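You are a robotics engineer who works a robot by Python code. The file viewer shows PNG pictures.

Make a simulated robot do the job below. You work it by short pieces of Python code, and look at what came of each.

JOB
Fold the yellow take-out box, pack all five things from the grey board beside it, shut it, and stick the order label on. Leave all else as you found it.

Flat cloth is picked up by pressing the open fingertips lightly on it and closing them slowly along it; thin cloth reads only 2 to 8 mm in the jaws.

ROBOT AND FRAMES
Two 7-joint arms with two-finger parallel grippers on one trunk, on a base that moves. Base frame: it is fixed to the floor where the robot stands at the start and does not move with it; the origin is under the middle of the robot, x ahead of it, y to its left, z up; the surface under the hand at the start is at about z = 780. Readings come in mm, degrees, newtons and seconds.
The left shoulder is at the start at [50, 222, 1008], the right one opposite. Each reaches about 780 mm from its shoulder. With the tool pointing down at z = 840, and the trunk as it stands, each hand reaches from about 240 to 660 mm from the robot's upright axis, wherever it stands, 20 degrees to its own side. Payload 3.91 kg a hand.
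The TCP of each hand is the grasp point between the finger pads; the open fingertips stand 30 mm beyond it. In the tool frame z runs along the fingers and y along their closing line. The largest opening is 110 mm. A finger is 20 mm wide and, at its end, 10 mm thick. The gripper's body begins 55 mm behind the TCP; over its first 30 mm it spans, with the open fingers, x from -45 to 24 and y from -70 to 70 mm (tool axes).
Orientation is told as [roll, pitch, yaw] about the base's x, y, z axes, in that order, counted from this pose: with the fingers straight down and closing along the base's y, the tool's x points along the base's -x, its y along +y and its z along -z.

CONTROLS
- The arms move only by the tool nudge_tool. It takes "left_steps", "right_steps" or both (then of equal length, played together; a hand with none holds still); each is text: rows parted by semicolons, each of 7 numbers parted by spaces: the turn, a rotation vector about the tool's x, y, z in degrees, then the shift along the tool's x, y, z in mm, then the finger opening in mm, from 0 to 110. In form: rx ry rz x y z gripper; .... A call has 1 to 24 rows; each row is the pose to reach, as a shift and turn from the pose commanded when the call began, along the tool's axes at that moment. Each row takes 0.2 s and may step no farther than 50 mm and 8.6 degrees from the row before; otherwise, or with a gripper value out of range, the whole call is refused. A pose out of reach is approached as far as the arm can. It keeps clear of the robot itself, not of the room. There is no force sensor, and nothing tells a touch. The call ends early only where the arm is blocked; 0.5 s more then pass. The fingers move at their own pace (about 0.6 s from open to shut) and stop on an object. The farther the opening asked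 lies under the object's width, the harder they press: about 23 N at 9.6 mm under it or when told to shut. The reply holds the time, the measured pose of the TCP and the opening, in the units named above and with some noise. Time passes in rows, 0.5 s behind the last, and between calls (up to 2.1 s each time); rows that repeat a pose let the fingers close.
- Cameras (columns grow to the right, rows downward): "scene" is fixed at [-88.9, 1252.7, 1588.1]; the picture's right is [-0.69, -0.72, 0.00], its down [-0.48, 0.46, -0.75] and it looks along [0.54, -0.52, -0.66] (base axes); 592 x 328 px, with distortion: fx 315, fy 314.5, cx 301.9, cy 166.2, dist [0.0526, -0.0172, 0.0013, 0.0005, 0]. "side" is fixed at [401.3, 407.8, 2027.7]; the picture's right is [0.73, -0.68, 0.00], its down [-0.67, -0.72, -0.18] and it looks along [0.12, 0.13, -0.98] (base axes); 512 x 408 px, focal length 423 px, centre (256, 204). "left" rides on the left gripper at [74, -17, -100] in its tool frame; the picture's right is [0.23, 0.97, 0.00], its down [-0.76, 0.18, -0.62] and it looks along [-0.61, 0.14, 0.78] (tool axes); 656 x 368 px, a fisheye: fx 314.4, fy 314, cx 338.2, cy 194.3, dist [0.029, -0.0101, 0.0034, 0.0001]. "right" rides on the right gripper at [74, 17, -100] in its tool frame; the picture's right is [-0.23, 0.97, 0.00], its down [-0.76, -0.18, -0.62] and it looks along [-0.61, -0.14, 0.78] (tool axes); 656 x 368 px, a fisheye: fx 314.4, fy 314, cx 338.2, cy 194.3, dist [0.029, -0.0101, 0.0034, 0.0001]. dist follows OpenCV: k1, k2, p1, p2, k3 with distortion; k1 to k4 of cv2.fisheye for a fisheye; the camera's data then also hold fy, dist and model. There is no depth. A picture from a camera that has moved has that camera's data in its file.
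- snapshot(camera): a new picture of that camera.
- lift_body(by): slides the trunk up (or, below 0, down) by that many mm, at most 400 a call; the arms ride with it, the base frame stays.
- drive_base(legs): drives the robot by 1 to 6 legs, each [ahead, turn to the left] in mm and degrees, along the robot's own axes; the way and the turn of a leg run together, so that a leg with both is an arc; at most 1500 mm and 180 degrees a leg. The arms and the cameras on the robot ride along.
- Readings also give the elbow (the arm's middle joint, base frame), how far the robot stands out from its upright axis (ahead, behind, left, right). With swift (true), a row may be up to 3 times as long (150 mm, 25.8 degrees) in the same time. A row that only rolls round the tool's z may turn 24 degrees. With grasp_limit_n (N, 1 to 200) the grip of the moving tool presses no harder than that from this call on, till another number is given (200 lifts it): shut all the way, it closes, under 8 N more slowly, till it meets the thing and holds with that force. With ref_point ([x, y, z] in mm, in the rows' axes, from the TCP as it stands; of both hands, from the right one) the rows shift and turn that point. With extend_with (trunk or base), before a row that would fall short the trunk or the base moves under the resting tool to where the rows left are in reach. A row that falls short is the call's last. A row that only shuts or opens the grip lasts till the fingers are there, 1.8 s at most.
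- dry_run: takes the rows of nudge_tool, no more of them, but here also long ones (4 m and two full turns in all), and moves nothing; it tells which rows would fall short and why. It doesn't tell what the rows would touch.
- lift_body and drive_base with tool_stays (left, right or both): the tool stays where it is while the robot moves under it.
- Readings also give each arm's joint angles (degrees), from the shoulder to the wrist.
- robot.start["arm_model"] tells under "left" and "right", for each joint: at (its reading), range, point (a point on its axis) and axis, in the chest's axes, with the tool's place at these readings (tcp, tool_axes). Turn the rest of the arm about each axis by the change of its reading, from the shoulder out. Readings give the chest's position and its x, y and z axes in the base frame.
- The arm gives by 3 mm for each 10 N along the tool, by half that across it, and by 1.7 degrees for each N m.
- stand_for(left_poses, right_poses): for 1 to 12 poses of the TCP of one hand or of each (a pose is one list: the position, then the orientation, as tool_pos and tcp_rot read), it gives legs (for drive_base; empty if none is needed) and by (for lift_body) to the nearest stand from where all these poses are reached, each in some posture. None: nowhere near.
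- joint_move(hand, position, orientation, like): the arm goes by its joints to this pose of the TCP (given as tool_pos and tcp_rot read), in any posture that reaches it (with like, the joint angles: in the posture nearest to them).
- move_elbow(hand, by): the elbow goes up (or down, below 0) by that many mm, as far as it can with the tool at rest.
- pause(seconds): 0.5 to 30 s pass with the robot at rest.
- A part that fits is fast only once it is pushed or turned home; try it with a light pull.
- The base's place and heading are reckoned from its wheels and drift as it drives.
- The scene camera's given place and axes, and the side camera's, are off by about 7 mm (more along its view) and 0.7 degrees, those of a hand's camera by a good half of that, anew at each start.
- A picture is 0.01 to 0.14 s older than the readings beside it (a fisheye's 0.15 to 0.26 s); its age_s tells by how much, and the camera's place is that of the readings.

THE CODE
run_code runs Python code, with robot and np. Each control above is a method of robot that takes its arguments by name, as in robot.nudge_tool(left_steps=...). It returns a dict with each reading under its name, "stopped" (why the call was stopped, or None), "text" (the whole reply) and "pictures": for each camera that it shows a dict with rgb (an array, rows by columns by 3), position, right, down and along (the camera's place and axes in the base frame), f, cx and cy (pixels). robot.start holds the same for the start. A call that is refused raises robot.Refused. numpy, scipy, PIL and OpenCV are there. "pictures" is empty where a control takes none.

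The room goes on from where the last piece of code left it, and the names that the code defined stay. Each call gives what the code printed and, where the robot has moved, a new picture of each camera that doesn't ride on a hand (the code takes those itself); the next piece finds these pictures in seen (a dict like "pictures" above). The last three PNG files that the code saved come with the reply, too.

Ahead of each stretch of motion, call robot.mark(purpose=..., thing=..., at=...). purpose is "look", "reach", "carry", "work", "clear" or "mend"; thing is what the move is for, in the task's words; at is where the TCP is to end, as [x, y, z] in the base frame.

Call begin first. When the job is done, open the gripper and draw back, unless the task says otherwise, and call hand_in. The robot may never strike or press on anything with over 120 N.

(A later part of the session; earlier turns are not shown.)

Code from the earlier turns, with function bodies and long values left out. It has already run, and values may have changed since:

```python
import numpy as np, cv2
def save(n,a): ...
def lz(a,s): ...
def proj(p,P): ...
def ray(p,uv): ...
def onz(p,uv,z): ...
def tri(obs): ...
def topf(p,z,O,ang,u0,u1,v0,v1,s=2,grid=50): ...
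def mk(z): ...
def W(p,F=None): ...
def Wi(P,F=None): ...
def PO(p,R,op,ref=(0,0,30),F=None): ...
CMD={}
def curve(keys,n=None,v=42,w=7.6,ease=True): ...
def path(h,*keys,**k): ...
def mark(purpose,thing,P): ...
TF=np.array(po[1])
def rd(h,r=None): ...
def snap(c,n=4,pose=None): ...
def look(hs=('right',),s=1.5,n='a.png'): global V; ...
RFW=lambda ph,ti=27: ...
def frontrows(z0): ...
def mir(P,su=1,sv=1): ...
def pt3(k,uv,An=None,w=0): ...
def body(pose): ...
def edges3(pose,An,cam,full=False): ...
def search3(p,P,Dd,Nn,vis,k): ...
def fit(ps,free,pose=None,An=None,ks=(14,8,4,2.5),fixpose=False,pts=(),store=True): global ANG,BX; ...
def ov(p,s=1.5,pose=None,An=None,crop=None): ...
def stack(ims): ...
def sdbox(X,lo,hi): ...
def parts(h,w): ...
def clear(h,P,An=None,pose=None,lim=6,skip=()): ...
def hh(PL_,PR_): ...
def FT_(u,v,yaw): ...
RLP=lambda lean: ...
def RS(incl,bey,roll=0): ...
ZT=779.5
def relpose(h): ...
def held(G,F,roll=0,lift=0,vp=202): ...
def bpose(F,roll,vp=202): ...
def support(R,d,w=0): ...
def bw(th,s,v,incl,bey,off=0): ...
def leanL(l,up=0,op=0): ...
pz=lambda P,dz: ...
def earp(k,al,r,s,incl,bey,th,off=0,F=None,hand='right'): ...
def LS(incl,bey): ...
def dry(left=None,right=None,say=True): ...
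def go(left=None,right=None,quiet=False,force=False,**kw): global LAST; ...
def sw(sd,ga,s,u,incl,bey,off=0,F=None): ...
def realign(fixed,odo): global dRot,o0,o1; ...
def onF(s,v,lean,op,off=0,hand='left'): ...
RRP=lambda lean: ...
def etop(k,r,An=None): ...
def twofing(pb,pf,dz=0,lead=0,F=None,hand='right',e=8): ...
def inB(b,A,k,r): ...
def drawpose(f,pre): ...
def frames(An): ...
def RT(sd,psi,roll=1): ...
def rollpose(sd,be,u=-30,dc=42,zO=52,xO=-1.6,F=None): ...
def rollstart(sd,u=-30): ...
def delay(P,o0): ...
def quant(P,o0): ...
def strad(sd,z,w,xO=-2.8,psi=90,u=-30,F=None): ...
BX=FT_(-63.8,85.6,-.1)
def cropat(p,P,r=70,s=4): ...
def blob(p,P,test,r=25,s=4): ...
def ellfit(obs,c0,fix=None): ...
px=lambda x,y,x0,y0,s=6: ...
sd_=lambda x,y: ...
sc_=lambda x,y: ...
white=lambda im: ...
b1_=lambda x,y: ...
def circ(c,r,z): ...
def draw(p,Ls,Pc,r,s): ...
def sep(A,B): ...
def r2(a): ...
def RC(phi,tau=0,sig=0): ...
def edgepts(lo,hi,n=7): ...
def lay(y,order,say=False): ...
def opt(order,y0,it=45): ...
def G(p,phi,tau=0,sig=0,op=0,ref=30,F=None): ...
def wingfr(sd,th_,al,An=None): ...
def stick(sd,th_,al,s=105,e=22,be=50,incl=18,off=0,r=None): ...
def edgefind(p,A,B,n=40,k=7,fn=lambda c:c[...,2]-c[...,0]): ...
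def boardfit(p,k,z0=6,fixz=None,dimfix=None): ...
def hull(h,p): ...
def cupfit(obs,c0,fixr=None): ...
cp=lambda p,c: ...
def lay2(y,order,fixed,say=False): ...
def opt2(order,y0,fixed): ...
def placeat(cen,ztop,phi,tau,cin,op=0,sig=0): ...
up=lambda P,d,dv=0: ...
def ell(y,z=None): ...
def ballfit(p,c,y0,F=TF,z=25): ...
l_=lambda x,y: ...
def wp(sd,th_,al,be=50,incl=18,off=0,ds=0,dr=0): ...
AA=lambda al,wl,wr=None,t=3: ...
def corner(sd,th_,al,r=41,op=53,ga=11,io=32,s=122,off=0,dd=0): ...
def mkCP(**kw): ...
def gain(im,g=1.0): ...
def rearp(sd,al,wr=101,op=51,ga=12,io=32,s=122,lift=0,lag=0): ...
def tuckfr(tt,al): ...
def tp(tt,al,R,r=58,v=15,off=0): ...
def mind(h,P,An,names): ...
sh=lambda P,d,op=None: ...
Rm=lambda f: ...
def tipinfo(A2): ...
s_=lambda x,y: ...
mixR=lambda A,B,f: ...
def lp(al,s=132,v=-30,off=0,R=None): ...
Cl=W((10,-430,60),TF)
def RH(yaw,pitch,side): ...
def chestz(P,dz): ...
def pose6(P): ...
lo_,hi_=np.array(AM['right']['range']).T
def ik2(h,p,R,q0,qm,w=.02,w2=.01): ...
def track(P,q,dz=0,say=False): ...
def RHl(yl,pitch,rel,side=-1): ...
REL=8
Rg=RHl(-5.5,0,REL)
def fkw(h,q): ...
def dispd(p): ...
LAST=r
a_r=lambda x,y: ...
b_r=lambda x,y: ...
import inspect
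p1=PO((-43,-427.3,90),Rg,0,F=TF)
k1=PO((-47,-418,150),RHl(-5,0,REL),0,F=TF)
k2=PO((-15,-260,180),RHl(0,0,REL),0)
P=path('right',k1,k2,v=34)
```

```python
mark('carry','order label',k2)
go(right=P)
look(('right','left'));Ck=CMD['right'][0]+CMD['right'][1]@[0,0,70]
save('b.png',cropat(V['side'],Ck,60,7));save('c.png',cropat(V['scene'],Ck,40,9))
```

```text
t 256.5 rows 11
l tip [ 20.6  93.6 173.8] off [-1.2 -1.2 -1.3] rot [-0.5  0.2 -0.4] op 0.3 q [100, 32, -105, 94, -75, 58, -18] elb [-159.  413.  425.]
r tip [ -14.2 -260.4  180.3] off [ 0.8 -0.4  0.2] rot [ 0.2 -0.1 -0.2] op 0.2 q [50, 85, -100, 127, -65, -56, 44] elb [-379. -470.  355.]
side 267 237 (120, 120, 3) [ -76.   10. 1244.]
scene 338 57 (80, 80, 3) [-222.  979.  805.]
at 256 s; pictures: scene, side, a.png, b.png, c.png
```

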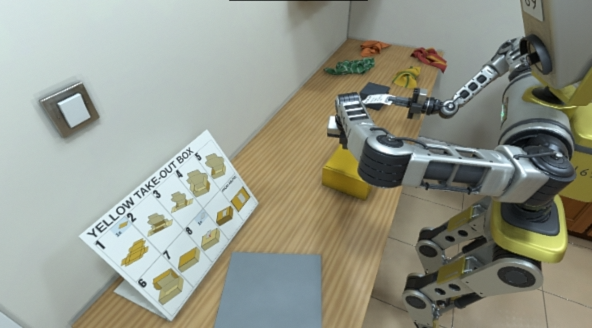

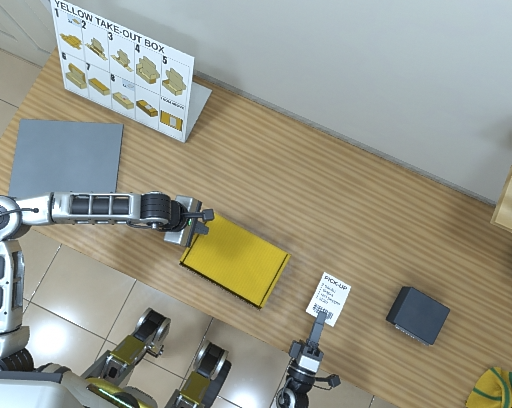

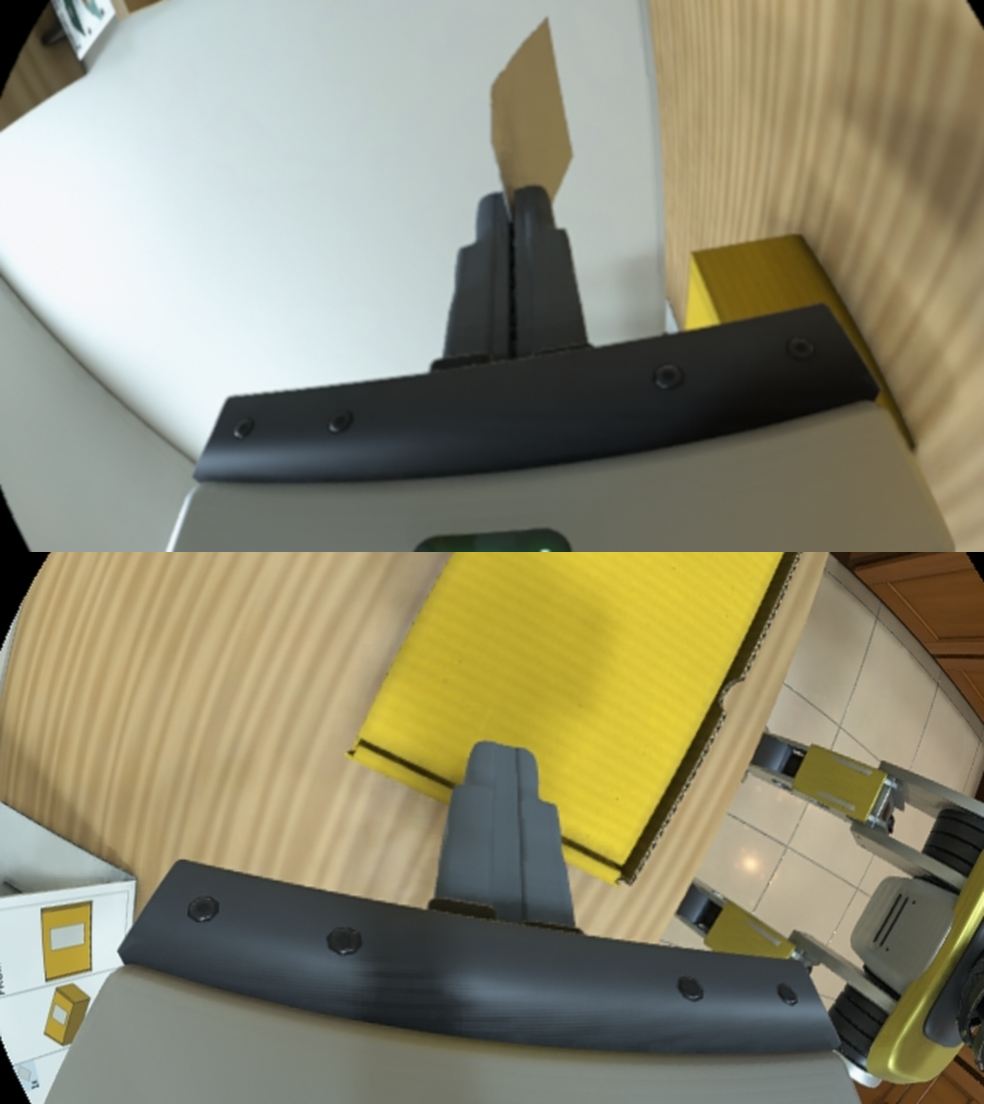

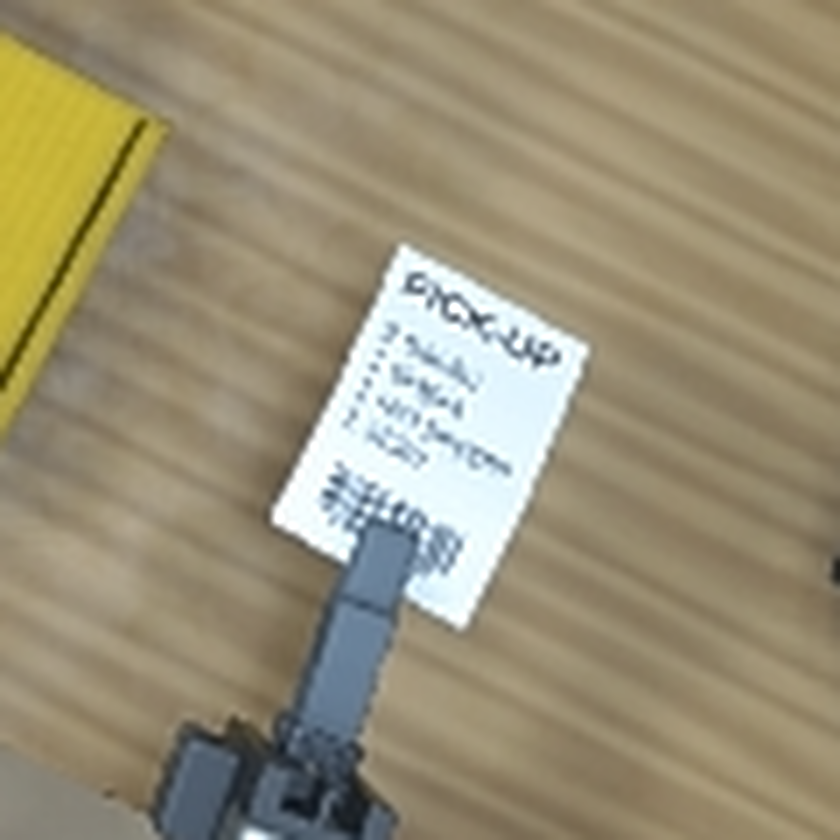

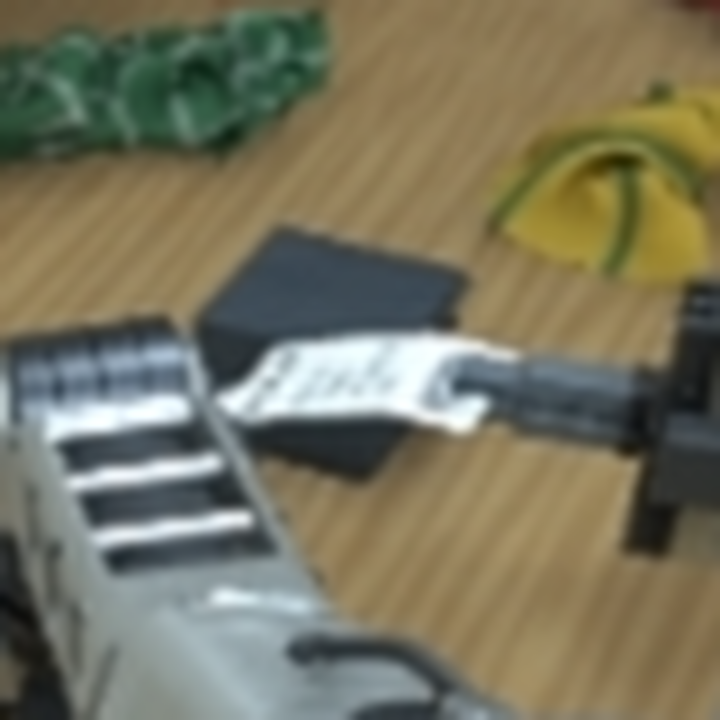

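```python
im=V['left']['rgb'][195:350,0:110]
save('b.png',lz(np.rot90(im,-1).copy(),7))
save('c.png',lz(V['side']['rgb'][80:145,100:200],9))
save('d.png',lz(V['right']['rgb'][0:160,300:400],6))
```

```text
at 256 s; pictures: b.png, c.png, d.png
```

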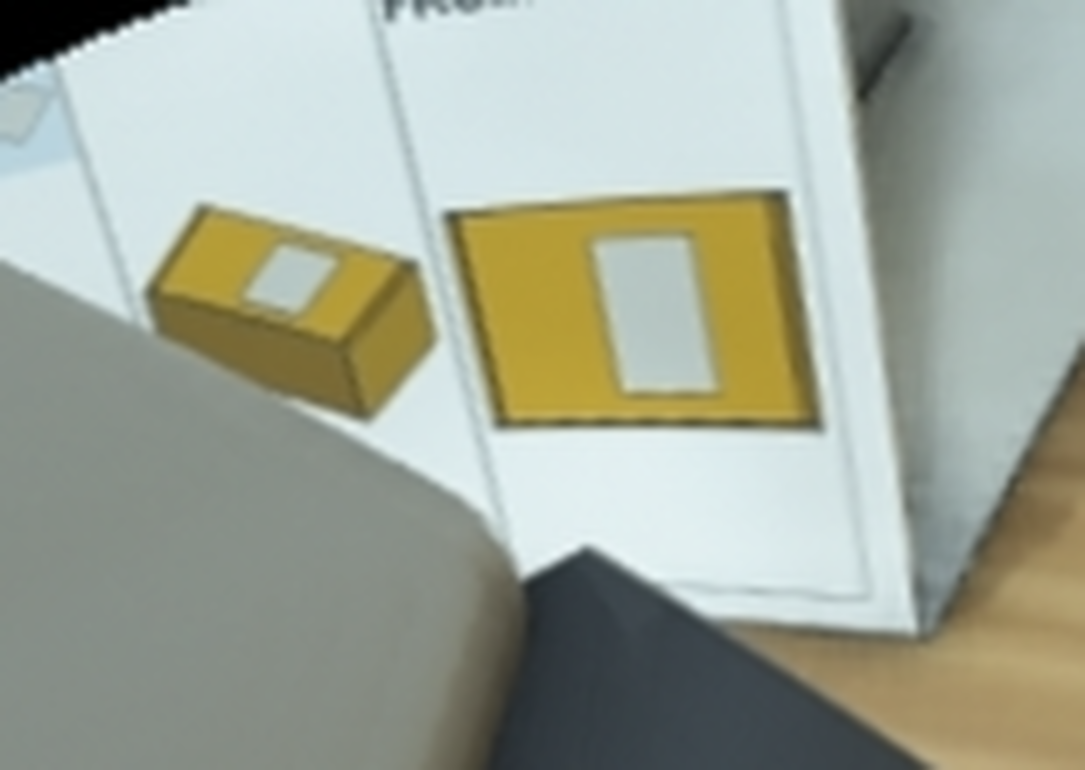

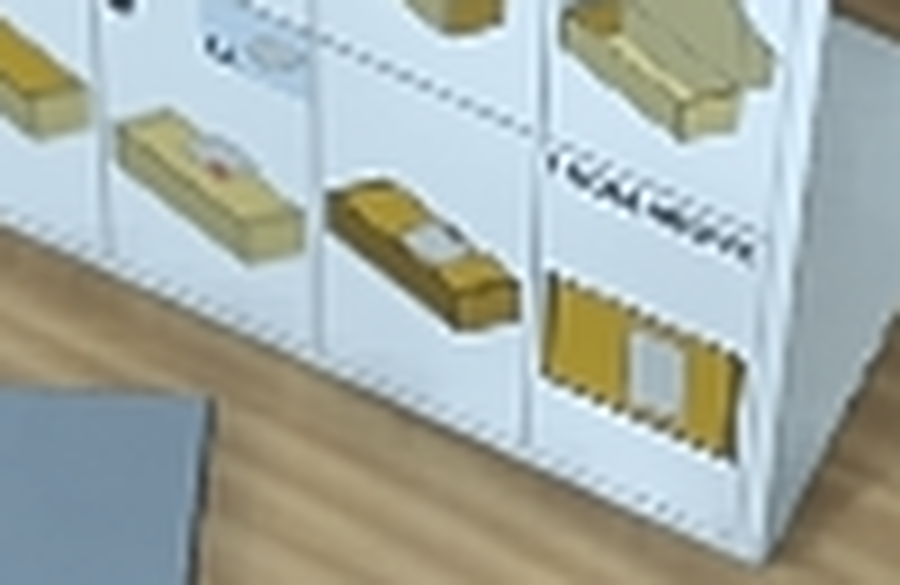

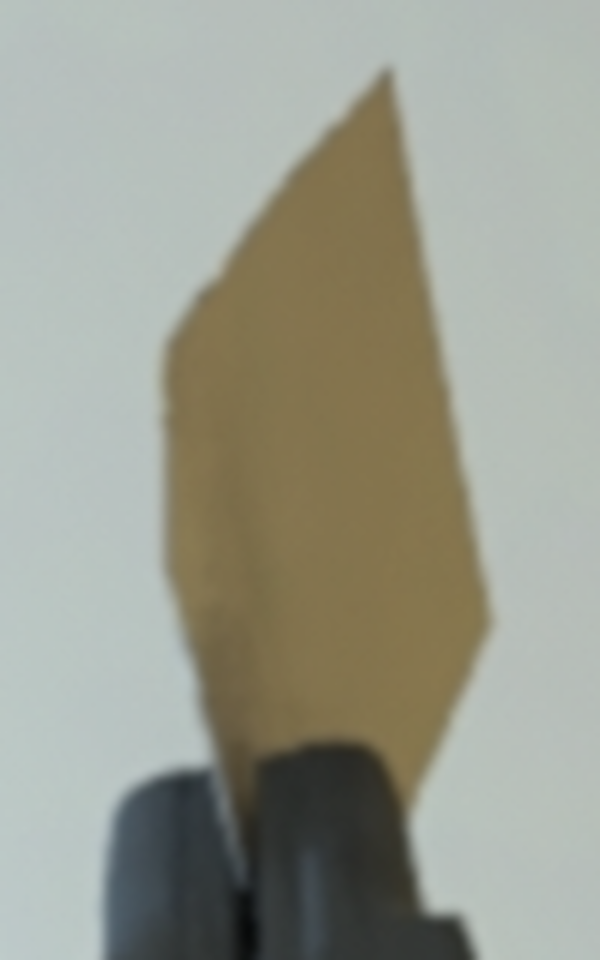

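```python
pl=snap('left',12)
# rotated crop coords -> image coords. rot90(im,-1): out[r,c]=im[H-1-c,r]
H=155
def rc2uv(x,y): 
    c=x/7-.5;r=y/7-.5
    return np.array([r,195+H-1-c])
def nrm(p,uv):
    d=ray(p,np.array(uv,float));M=np.array([p['right'],p['down'],p['along']]);q=d@M.T;return q[:,:2]/q[:,2:]
cor=[rc2uv(*a) for a in ((444,212),(787,190),(825,433),(497,430))]
N=nrm(pl,cor);dst=np.float32([[-125,82],[125,82],[125,-82],[-125,-82]])
Hm=cv2.getPerspectiveTransform(dst,np.float32(N))
s=3;xs=np.arange(-170*s,170*s)/s;ys=-np.arange(-120*s,120*s)/s;X,Y=np.meshgrid(xs,ys)
q=np.c_[X.ravel(),Y.ravel(),np.ones(X.size)]@Hm.T;q=q/q[:,2:]
M=np.array([pl['right'],pl['down'],pl['along']]);uv=proj(pl,pl['position']+300*q@M).reshape(*X.shape,2).astype(np.float32)
im=cv2.remap(pl['rgb'],uv[...,0],uv[...,1],cv2.INTER_CUBIC).copy()
for x in range(-150,151,25): im[::8,int((x+170)*s)]=(255,0,0);cv2.putText(im,str(x),(int((x+170)*s)+2,12),0,.45,(255,0,0),1)
for y in range(-100,101,25): im[int((120-y)*s),::8]=(255,0,0);cv2.putText(im,str(y),(2,int((120-y)*s)-2),0,.45,(255,0,0),1)
save('b.png',im)
lab=[rc2uv(*a) for a in ((588,238),(693,233),(721,394),(620,394))]
q=np.c_[nrm(pl,lab),np.ones(4)]@np.linalg.inv(Hm).T;print((q[:,:2]/q[:,2:]).round(1))
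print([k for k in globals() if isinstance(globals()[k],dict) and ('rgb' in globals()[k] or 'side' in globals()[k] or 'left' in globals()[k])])
```

```text
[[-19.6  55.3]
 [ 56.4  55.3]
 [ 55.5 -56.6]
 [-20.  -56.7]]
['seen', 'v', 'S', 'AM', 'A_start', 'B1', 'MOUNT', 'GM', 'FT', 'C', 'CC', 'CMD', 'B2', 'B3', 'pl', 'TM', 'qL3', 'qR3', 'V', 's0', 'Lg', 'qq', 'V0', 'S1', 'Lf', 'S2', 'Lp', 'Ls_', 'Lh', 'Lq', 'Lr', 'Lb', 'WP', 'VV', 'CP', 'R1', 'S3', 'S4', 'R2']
at 256 s; pictures: b.png
```

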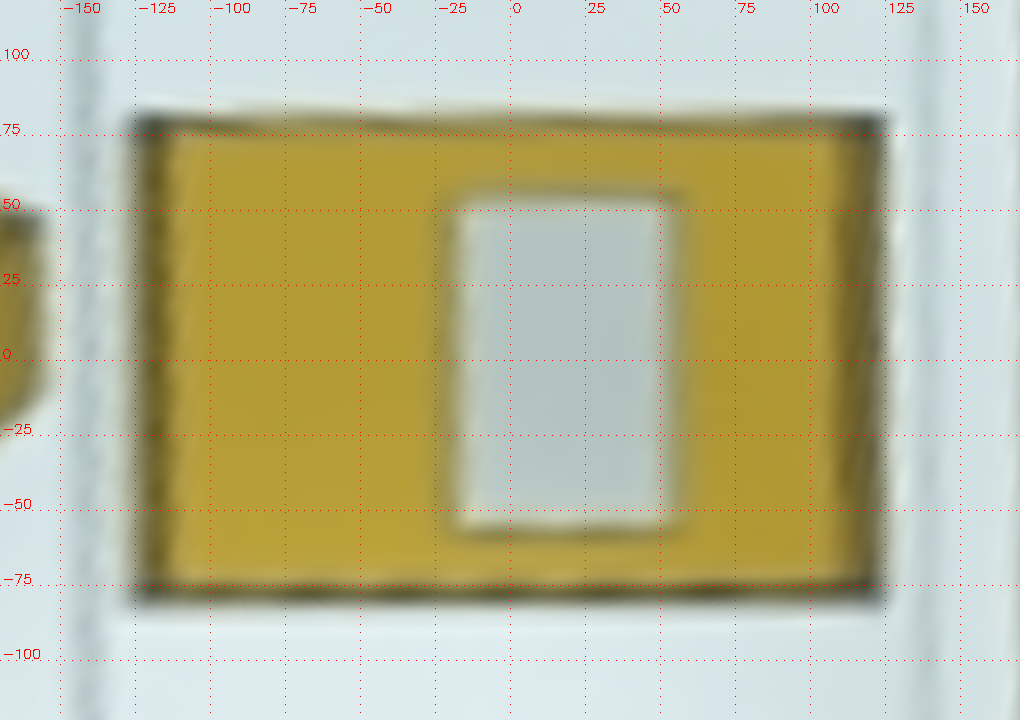

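```python
sd=V['side'];rc=V['right']
tipW=rd('right')[0]+rd('right')[1]@[0,0,30];print('tip',Wi(tipW).round(1))
for nm,a,b in (('FR',(591,346),(390,65)),('FL',(401,241),(493,622))):
    X,e=tri([(sd,px(*a,267,237,7)),(rc,px(*b,300,0,6))]);print(nm,Wi(X).round(1),(Wi(X)-Wi(tipW)).round(1),e)
for nm,a in (('NL',(270,518)),('NR',(466,632)),('tipL',(369,516)),('tipR',(419,529))):
    z=tipW[2]+(10 if 'tip' in nm else 0)
    X=onz(sd,px(*a,267,237,7)[None],z)[0];print(nm,Wi(X).round(1),(Wi(X)-Wi(tipW)).round(1))
# edge profile of right edge in right cam: intersect rays with vertical plane v = const
def onv(p,uv,vv):
    d=ray(p,np.array(uv,float))[0];o=Wi(p['position']);dd=Wi(p['position']+d)-o;t=(vv-o[1])/dd[1];return o+t*dd
t=Wi(tipW)
for b in ((390,65),(340,120),(290,180),(220,275),(168,345),(165,420),(166,560),(195,680),(215,780)):
    print(b,(onv(rc,px(*b,300,0,6),t[1]-38)-t).round(1))
for b in ((493,622),(450,720),(410,815)):
    print(b,(onv(rc,px(*b,300,0,6),t[1]+40)-t).round(1))
```

```text
tip [ -14.2 -260.4  180.3]
FR [  80.1 -298.4  153.8] [ 94.2 -37.9 -26.4] [array([0.1, 0. ]), array([0.2, 0.4])]
FL [  80.4 -221.2  154. ] [ 94.5  39.2 -26.3] [array([ 0.3, -0. ]), array([0.3, 0.9])]
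NL [ -29.9 -221.1  180.3] [-15.8  39.4   0. ]
NR [ -30.9 -298.6  180.3] [-16.8 -38.2   0. ]
tipL [ -12.7 -249.5  190.3] [ 1.4 11.  10. ]
tipR [  -8.2 -266.6  190.3] [ 6.  -6.2 10. ]
(390, 65) [ 95.1 -38.  -26.4]
(340, 120) [ 75.9 -38.  -19.2]
(290, 180) [ 58.  -38.  -12.9]
(220, 275) [ 34.7 -38.   -5.5]
(168, 345) [ 20.8 -38.   -1. ]
(165, 420) [  5.9 -38.   -0.8]
(166, 560) [-16.3 -38.   -0.9]
(195, 680) [-31.6 -38.   -2.6]
(215, 780) [-42.  -38.   -3.5]
(493, 622) [ 97.3  40.  -26.3]
(450, 720) [ 75.7  40.  -17.8]
(410, 815) [ 57.4  40.  -10.8]
at 256 s; pictures: none, as the robot has not moved
```

```python
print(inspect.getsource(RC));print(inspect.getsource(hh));print(lo_,hi_)
PIT=3
Rl=RHl(0,PIT,REL)
c,s_=np.cos(np.radians(PIT)),np.sin(np.radians(PIT))
far=np.array([94.4*c-26.2*s_,-(94.4*s_+26.2*c)]);print(far)
ut=57.6-far[0]
pre=PO((ut-0.8,-20.4,86-far[1]+8),Rl,0)
km=PO((-24,-120,158),RHl(0,2,REL),0)
PR=path('right',km,pre,v=36)
Lw=G((42,58,135),-80,14,0,0)
PL=path('left',Lw,n=len(PR))
print(len(PR),[Wi(p[0]+p[1]@[0,0,30]).round().tolist() for p in PR])
dry(PL,PR);print(hh(PL,PR))
print(track(PR,np.array(LAST['right_joint angles']),say=True))
```

```text
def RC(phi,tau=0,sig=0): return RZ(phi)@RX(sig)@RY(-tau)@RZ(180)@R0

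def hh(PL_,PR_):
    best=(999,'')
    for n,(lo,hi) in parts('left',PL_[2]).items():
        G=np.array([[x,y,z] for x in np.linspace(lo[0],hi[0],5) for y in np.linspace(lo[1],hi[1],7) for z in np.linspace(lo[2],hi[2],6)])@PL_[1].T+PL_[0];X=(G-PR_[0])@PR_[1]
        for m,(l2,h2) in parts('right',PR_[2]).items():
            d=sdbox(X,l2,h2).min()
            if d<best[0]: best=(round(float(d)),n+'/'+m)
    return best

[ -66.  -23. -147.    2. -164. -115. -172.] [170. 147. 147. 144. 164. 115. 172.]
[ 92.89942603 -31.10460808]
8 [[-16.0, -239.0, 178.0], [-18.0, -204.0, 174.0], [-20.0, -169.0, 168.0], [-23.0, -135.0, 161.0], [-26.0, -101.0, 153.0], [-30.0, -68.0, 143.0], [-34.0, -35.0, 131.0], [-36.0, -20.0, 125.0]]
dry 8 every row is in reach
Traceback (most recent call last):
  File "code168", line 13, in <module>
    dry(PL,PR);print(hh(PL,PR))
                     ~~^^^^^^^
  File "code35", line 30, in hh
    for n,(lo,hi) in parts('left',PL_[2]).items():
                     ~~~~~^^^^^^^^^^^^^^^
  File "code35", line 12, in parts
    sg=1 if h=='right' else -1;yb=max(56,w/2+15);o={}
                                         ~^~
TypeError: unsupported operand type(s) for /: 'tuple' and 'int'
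at 256 s; pictures: scene, side
```

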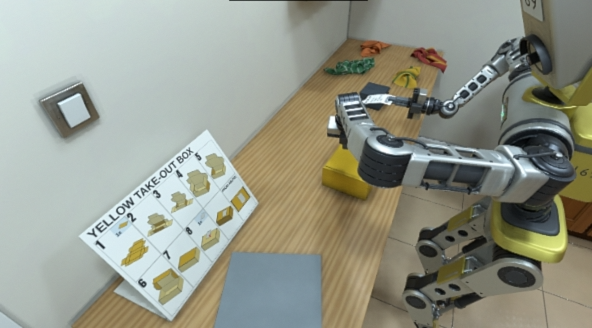

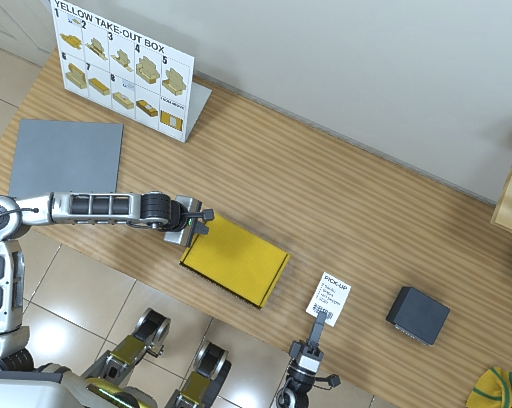

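```python
print([hh(a,b) for a,b in zip(PL,PR)])
print(track(PR,np.array(LAST['right_joint angles']),say=True))
low=PO((-40,-20.4,102),Rl,0)
for tau in (0,6,12):
  for uu in (42,5):
    Lp_=G((uu,-20,85),-80,tau,0,0);print(tau,uu,hh(Lp_,low),dry(path('left',Lw,Lp_),None,False))
```

```text
[(297, 'cam/body'), (263, 'cam/body'), (227, 'body/body'), (192, 'body/body'), (160, 'f+tip/f+tip'), (128, 'f+tip/f-tip'), (100, 'f+tip/f-tip'), (91, 'f+tip/f-tip')]
      [  50.   82. -100.  129.  -63.  -58.   39.]
      [  49.   76. -100.  131.  -58.  -63.   31.]
      [  49.   69. -100.  132.  -55.  -68.   25.]
      [  47.   62. -100.  131.  -53.  -73.   20.]
      [  46.   55. -100.  130.  -52.  -78.   15.]
      [  44.   47. -100.  127.  -51.  -81.   12.]
      [  42.   40. -100.  124.  -52.  -84.   10.]
      [ 41.  36. -99. 122. -52. -85.   9.]
(array([ 41.38847885,  36.42396691, -99.36290588, 121.65553533,
       -51.79157976, -85.31681394,   8.76373006]), 12, np.float64(0.0), 8)
0 42 (63, 'body/f-tip') True
0 5 (30, 'f+/f-tip') True
6 42 (61, 'body/f-tip') True
6 5 (30, 'f+/f-tip') True
12 42 (59, 'body/f-tip') True
12 5 (30, 'f+/f-tip') True
at 256 s; pictures: scene, side
```

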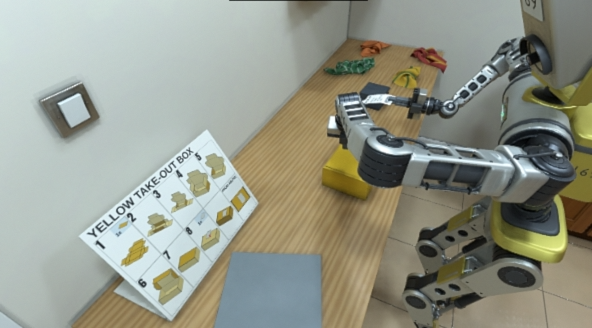

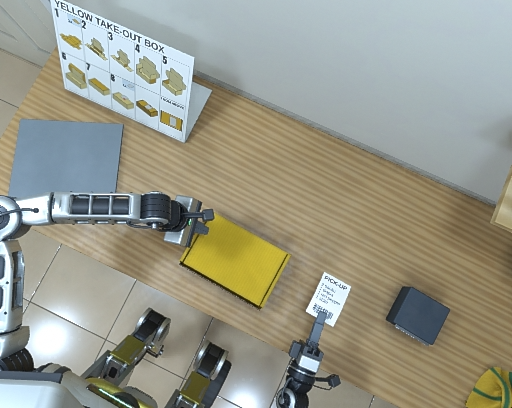

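```python
pre=PO((ut-0.8,-20.4,86-far[1]+10),Rl,0)
PR=path('right',km,pre,n=9,v=36);PL=path('left',Lw,n=len(PR))
mark('carry','order label',pre)
go(PL,PR)
look(('right','left'));Cb=W((0,-20,86),BX)
save('b.png',cropat(V['side'],Cb,70,6))
```

```text
t 258.7 rows 9
l tip [ 40.1  56.2 133.8] off [-1.8 -1.5 -1.3] rot [-0.7  0.3  0. ] op 0.3 q [96, 17, -106, 79, -75, 63, -23] elb [-128.  343.  408.]
r tip [-37.  -20.3 127.7] off [-0.9  0.2  0.6] rot [-0.   0.  -0.2] op 0.2 q [42, 36, -99, 122, -51, -86, 8] elb [-246. -335.  196.]
side 170 191 (140, 140, 3) [ -76.   10. 1244.]
at 259 s; pictures: scene, side, a.png, b.png
```

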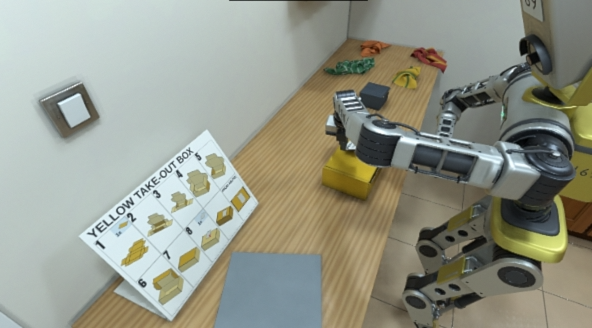

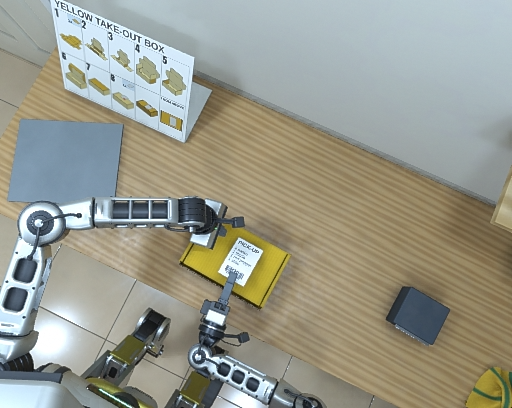

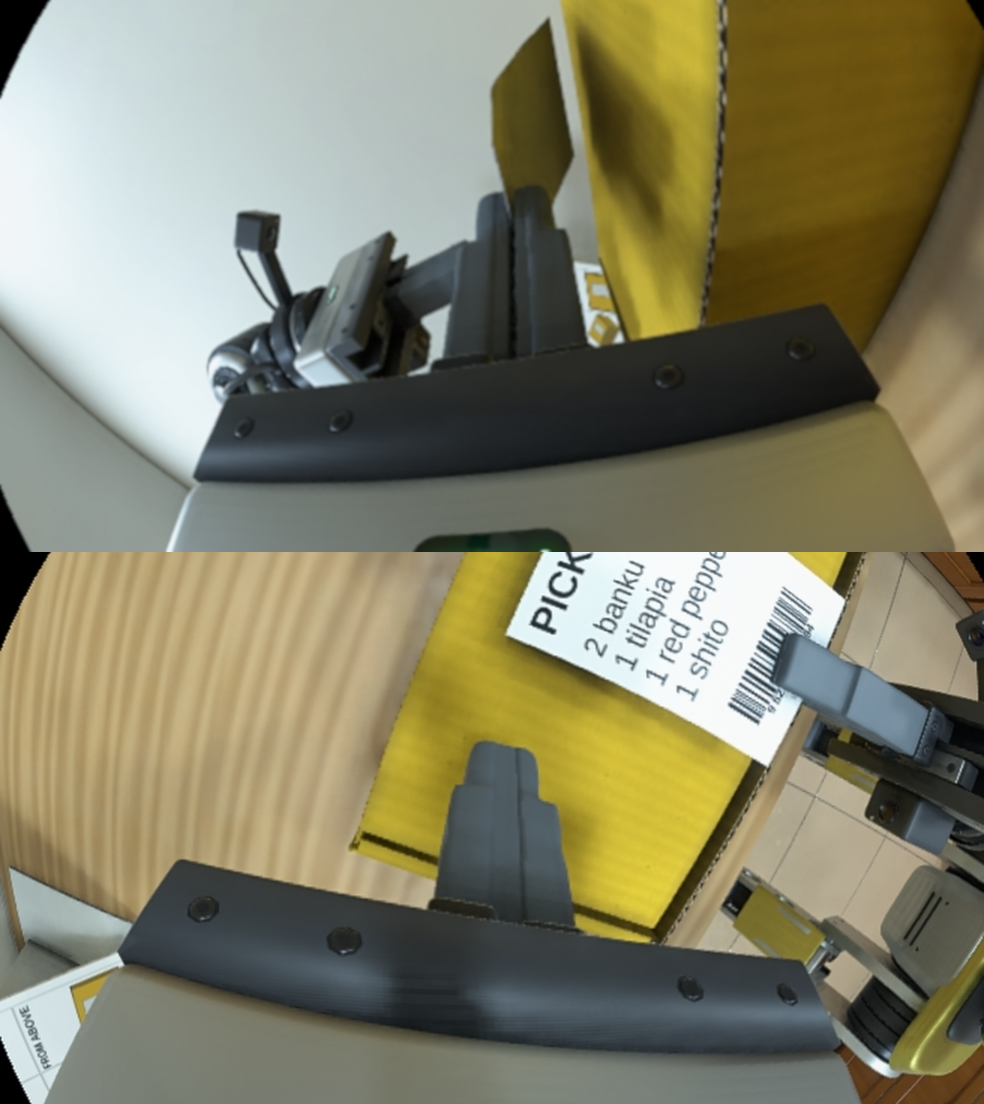

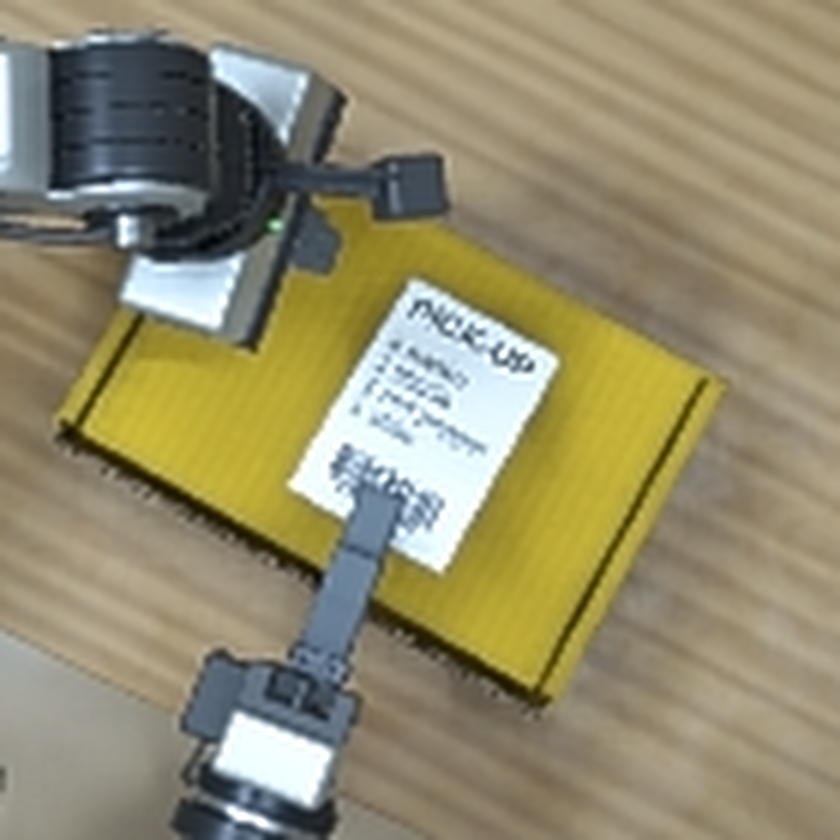

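```python
sd=V['side'];rc=V['right'];lc=V['left']
q=lambda a,z:Wi(onz(sd,px(*a,170,191,6)[None],ZT+z)[0]).round(1)
for nm,a,z in (('FL',(411,276),96.5),('FR',(560,358),96.5),('NL',(286,485),128.5),('NR',(441,574),128.5),('boxBR',(728,385),86),('boxFR',(551,711),85),('boxFL',(52,428),85)): print(nm,q(a,z))
for nm,a,b in (('FR',(560,358),(549/1.5,17/1.5)),('FL',(411,276),(574/1.5,154/1.5))):
    X,e=tri([(sd,px(*a,170,191,6)),(rc,np.array(b)-.5)]);print(nm,Wi(X).round(1),e)
X,e=tri([(sd,px(411,276,170,191,6)),(rc,np.array((574/1.5,154/1.5))-.5),(lc,np.array((505/1.5,(635-552)/1.5))-.5)]);print(Wi(X).round(1),e)
save('b.png',topf(sd,ZT+86,BX[:2],BX[2],-110,110,-150,150,3,20))
```

```text
FL [54.6 18.9 96.5]
FR [ 55.  -58.1  96.5]
NL [-53.4  18.8 128.5]
NR [-53.8 -58.7 128.5]
boxBR [  82.1 -130.6   86. ]
boxFR [ -83.1 -129.9   85. ]
boxFL [-83.6 128.1  85. ]
FR [ 55.  -58.2  96. ] [array([0., 0.]), array([0. , 0.2])]
FL [55.2 18.  95.9] [array([ 0.4, -0. ]), array([0.3, 1.4])]
[54.3 16.6 96.4] [array([0.7, 0.5]), array([-0.3,  0.6]), array([-2.3,  2.7])]
at 259 s; pictures: b.png
```

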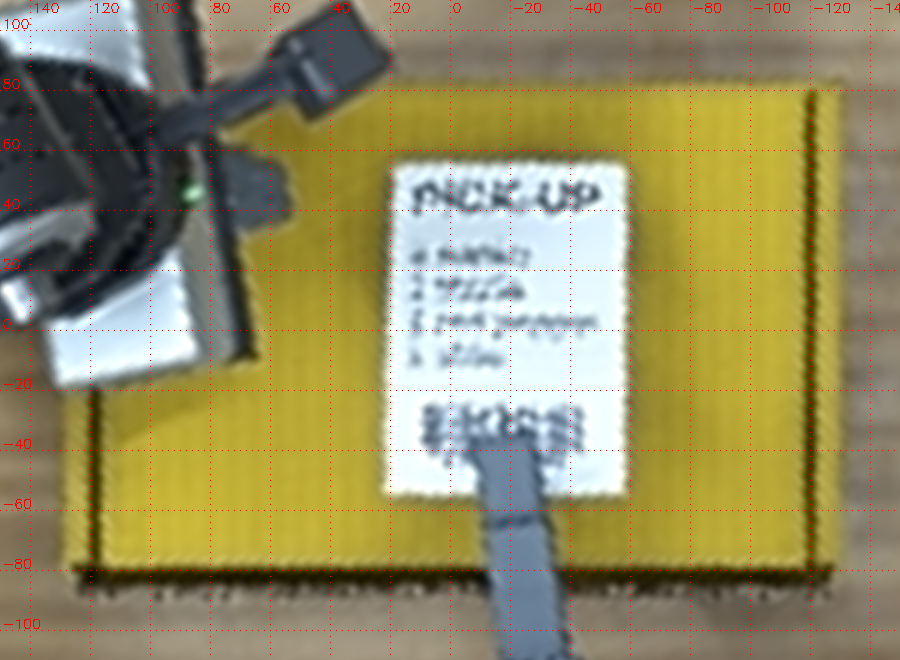

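```python
td=PO((-34.8,-21.8,116.5),Rl,0);low=PO((-39.6,-21.8,102),Rl,0)
PR=path('right',td,low,n=5)
La=G((42,-12,112),-82,6,0,0);Lp1=G((42,-21,84.5),-82,4,0,0)
PL=path('left',La,G((42,-21,92),-82,4,0,0),n=6)+[G((42,-21,87.5),-82,4,0,0),Lp1]
print([Wi(p[0]+p[1]@[0,0,30]).round().tolist() for p in PL])
mark('work','order label',Lp1)
go(PL,PR)
look(('right','left'))
save('b.png',cropat(V['side'],Cb,70,6))
```

```text
[[42.0, 43.0, 134.0], [42.0, 22.0, 130.0], [42.0, 5.0, 124.0], [42.0, -8.0, 115.0], [42.0, -18.0, 101.0], [42.0, -21.0, 92.0], [42.0, -21.0, 87.0], [42.0, -21.0, 84.0]]
t 260.5 rows 8
l tip [ 41.5 -24.   87. ] off [-0.5 -2.9  2.5] rot [-0.3  0.2 -0.3] op 0.3 q [90, -7, -110, 54, -76, 70, -24] elb [-124.  216.  379.]
r tip [-39.8 -21.2 101.3] off [-0.2  0.7 -0.7] rot [-0.   0.1 -0.1] op 0.2 q [40, 36, -102, 118, -54, -85, 12] elb [-252. -331.  190.]
side 170 191 (140, 140, 3) [ -76.   10. 1244.]
at 261 s; pictures: scene, side, a.png, b.png
```

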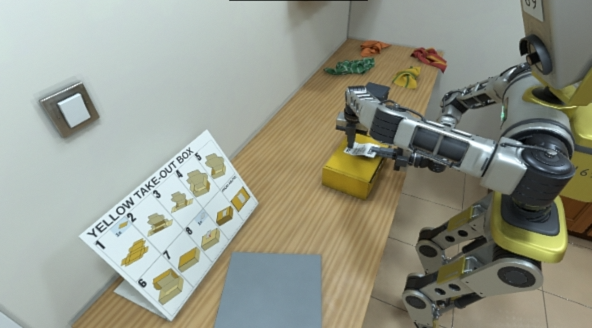

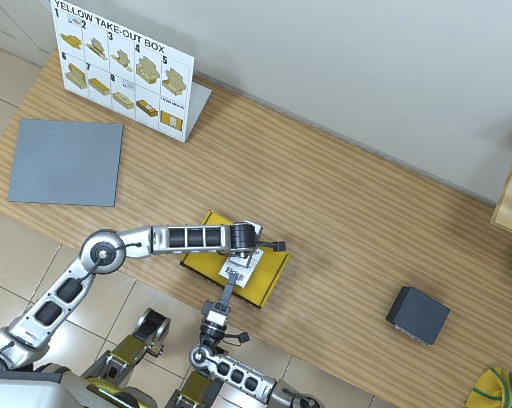

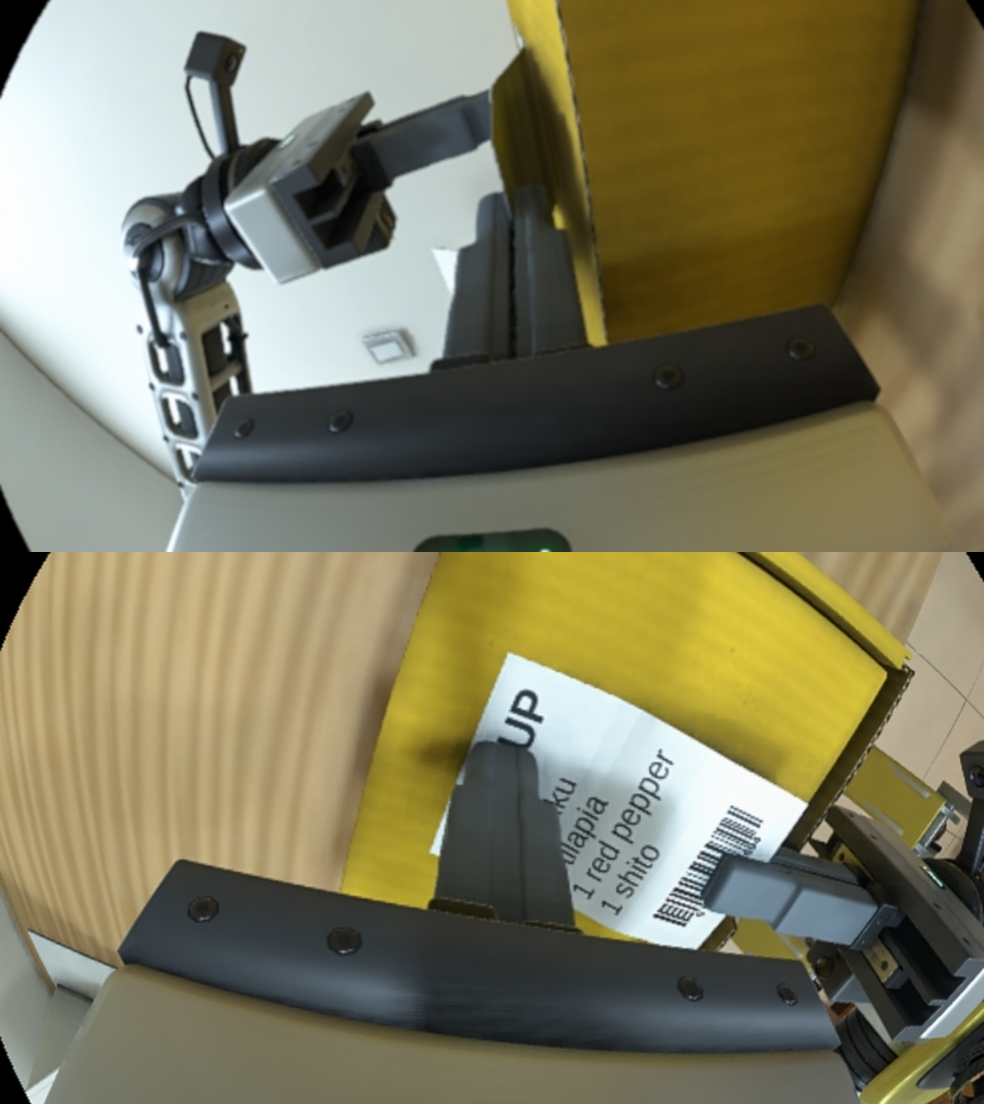

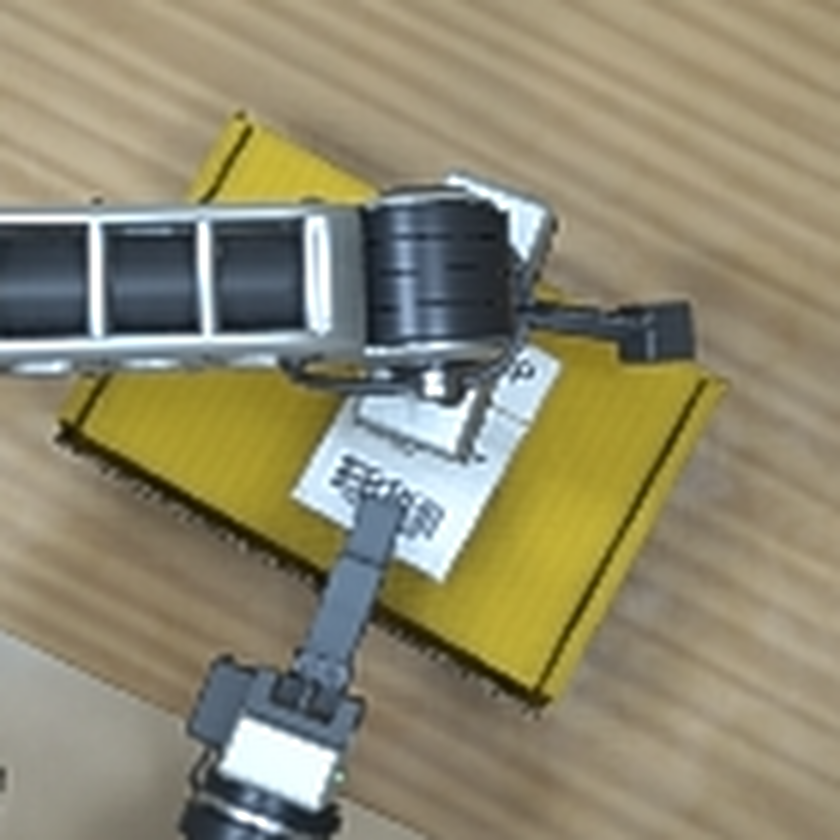

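```python
r1=PO((-39.0,-21.8,104.5),Rl,0);r2=PO((-39.0,-21.8,106),Rl,8)
r3=PO((-100,-27,110),Rl,8)
PR=[r1,r2,r2]+curve([r2,r3],n=4)
mark('clear','order label',r3)
go(None,PR)
look(('right','left'))
save('b.png',cropat(V['side'],Cb,70,6))
```

```text
t 262.3 rows 7
l tip [ 41.7 -24.   87. ] off [-0.2 -2.8  2.5] rot [-0.3  0.1 -0.3] op 0.3 q [90, -7, -110, 54, -76, 70, -24] elb [-124.  216.  379.]
r tip [-99.8 -26.5 111.1] off [0.2 0.6 1.1] rot [-0.   0.1 -0.1] op 8.3 q [35, 37, -106, 126, -61, -93, 8] elb [-271. -335.  177.]
side 170 191 (140, 140, 3) [ -76.   10. 1244.]
at 262 s; pictures: scene, side, a.png, b.png
```

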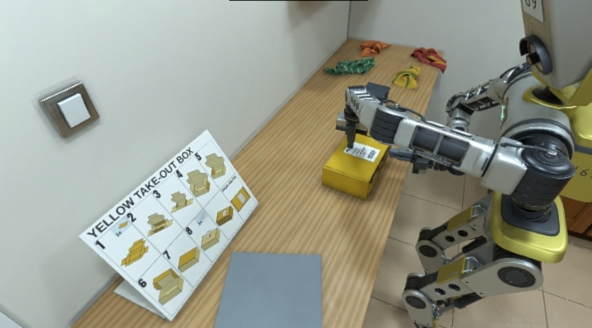

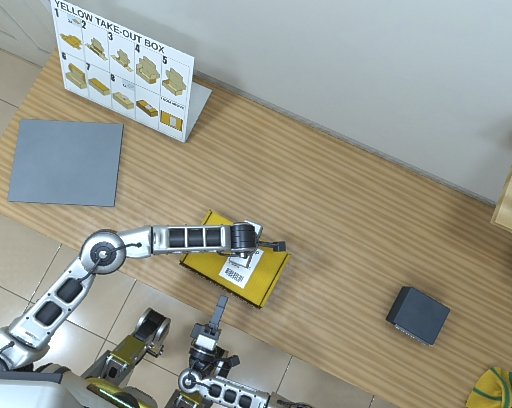

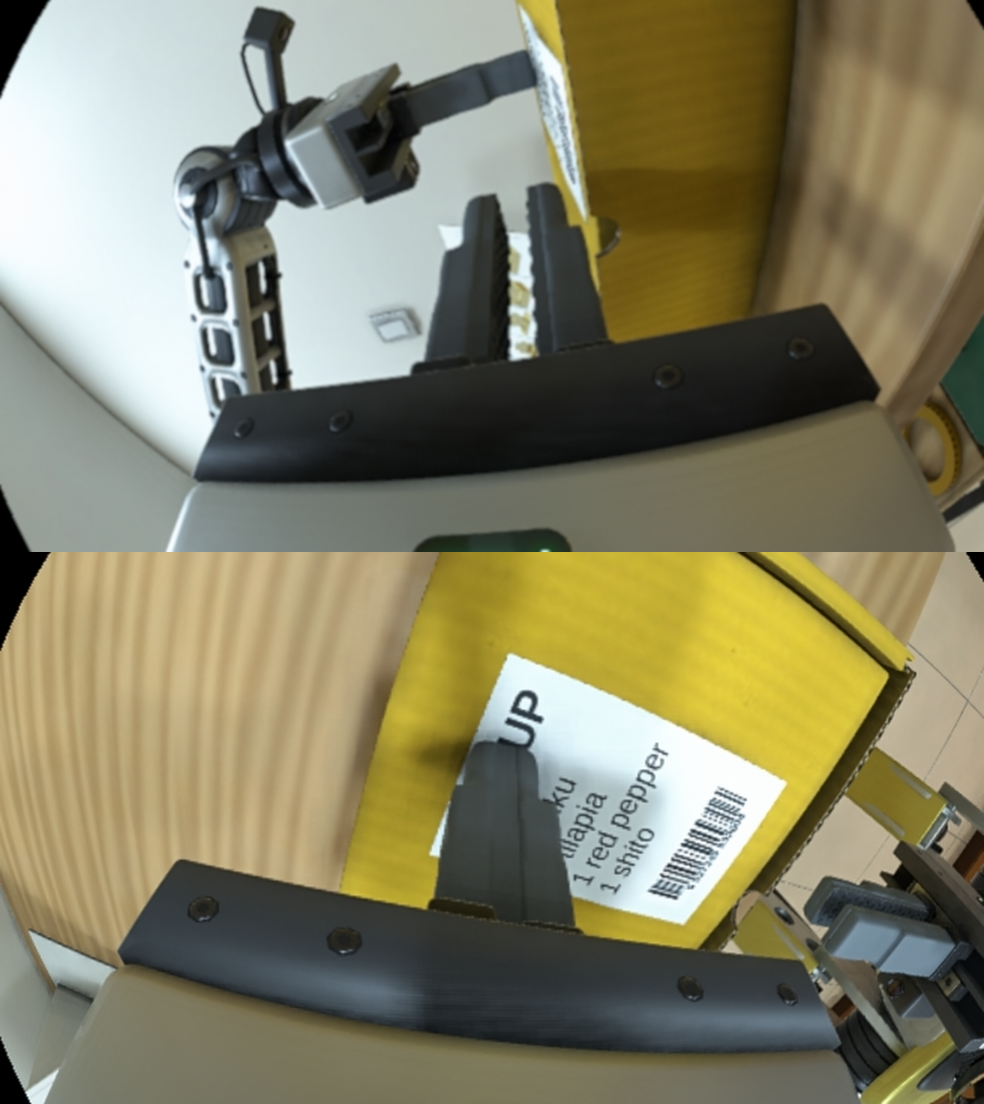

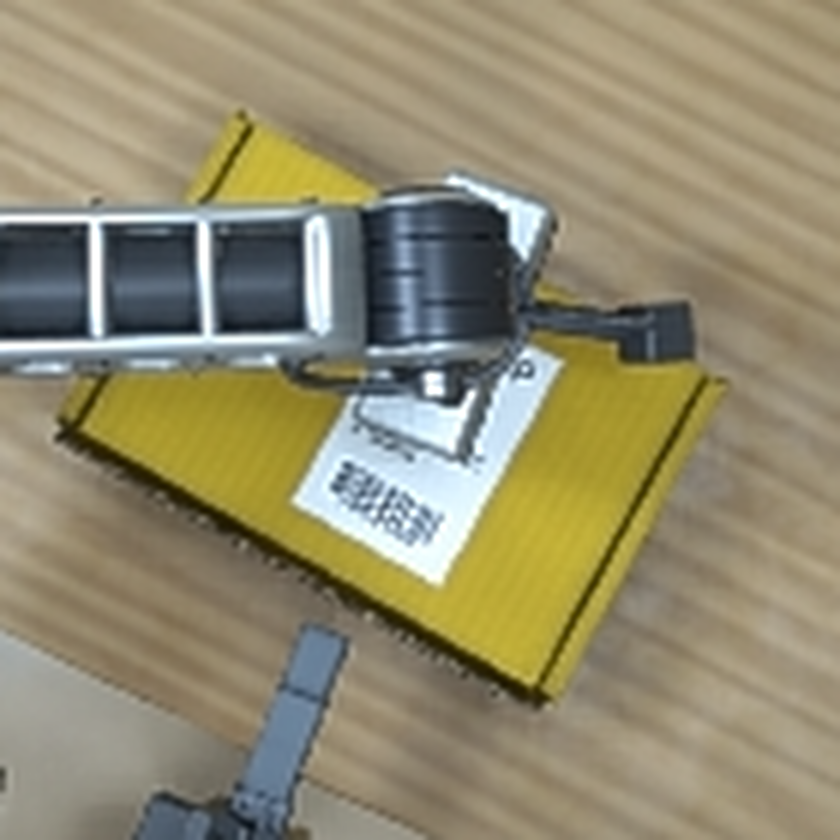

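```python
g_=lambda u,v,z,op=0,phi=-90,tau=2,sig=1.2:G((u,v,z),phi,tau,sig,op)
c0=CMD['left']
PL=[pz(c0,9),g_(14,-20,95,0,-85,3,.6),g_(-1,-20,91,0,-87,2.5,1),g_(-1,-20,83.2,0,-87,2.5,1),g_(-1,-20,83.2,0,-87,2.5,1),
    g_(-1,-20,92,0,-87,2.5,1),g_(-29,-20,94,0,-89),g_(-44,-20,90),g_(-44,-20,82),g_(-44,-20,82)]
mark('work','order label',PL[-1])
go(PL)
look(('right','left'))
save('b.png',cropat(V['side'],Cb,70,6))
```

```text
t 264.5 rows 10
l tip [-45.8 -22.5  83.4] off [-1.9 -2.1  1.4] rot [-0.7 -0.1 -0.1] op 0.3 q [96, -1, -113, 81, -81, 65, -11] elb [-122.  247.  407.]
r tip [-99.5 -26.5 110.8] off [0.5 0.6 0.8] rot [-0.   0.1 -0.1] op 8.3 q [35, 37, -106, 125, -62, -93, 8] elb [-272. -341.  179.]
side 170 191 (140, 140, 3) [ -76.   10. 1244.]
at 265 s; pictures: scene, side, a.png, b.png
```

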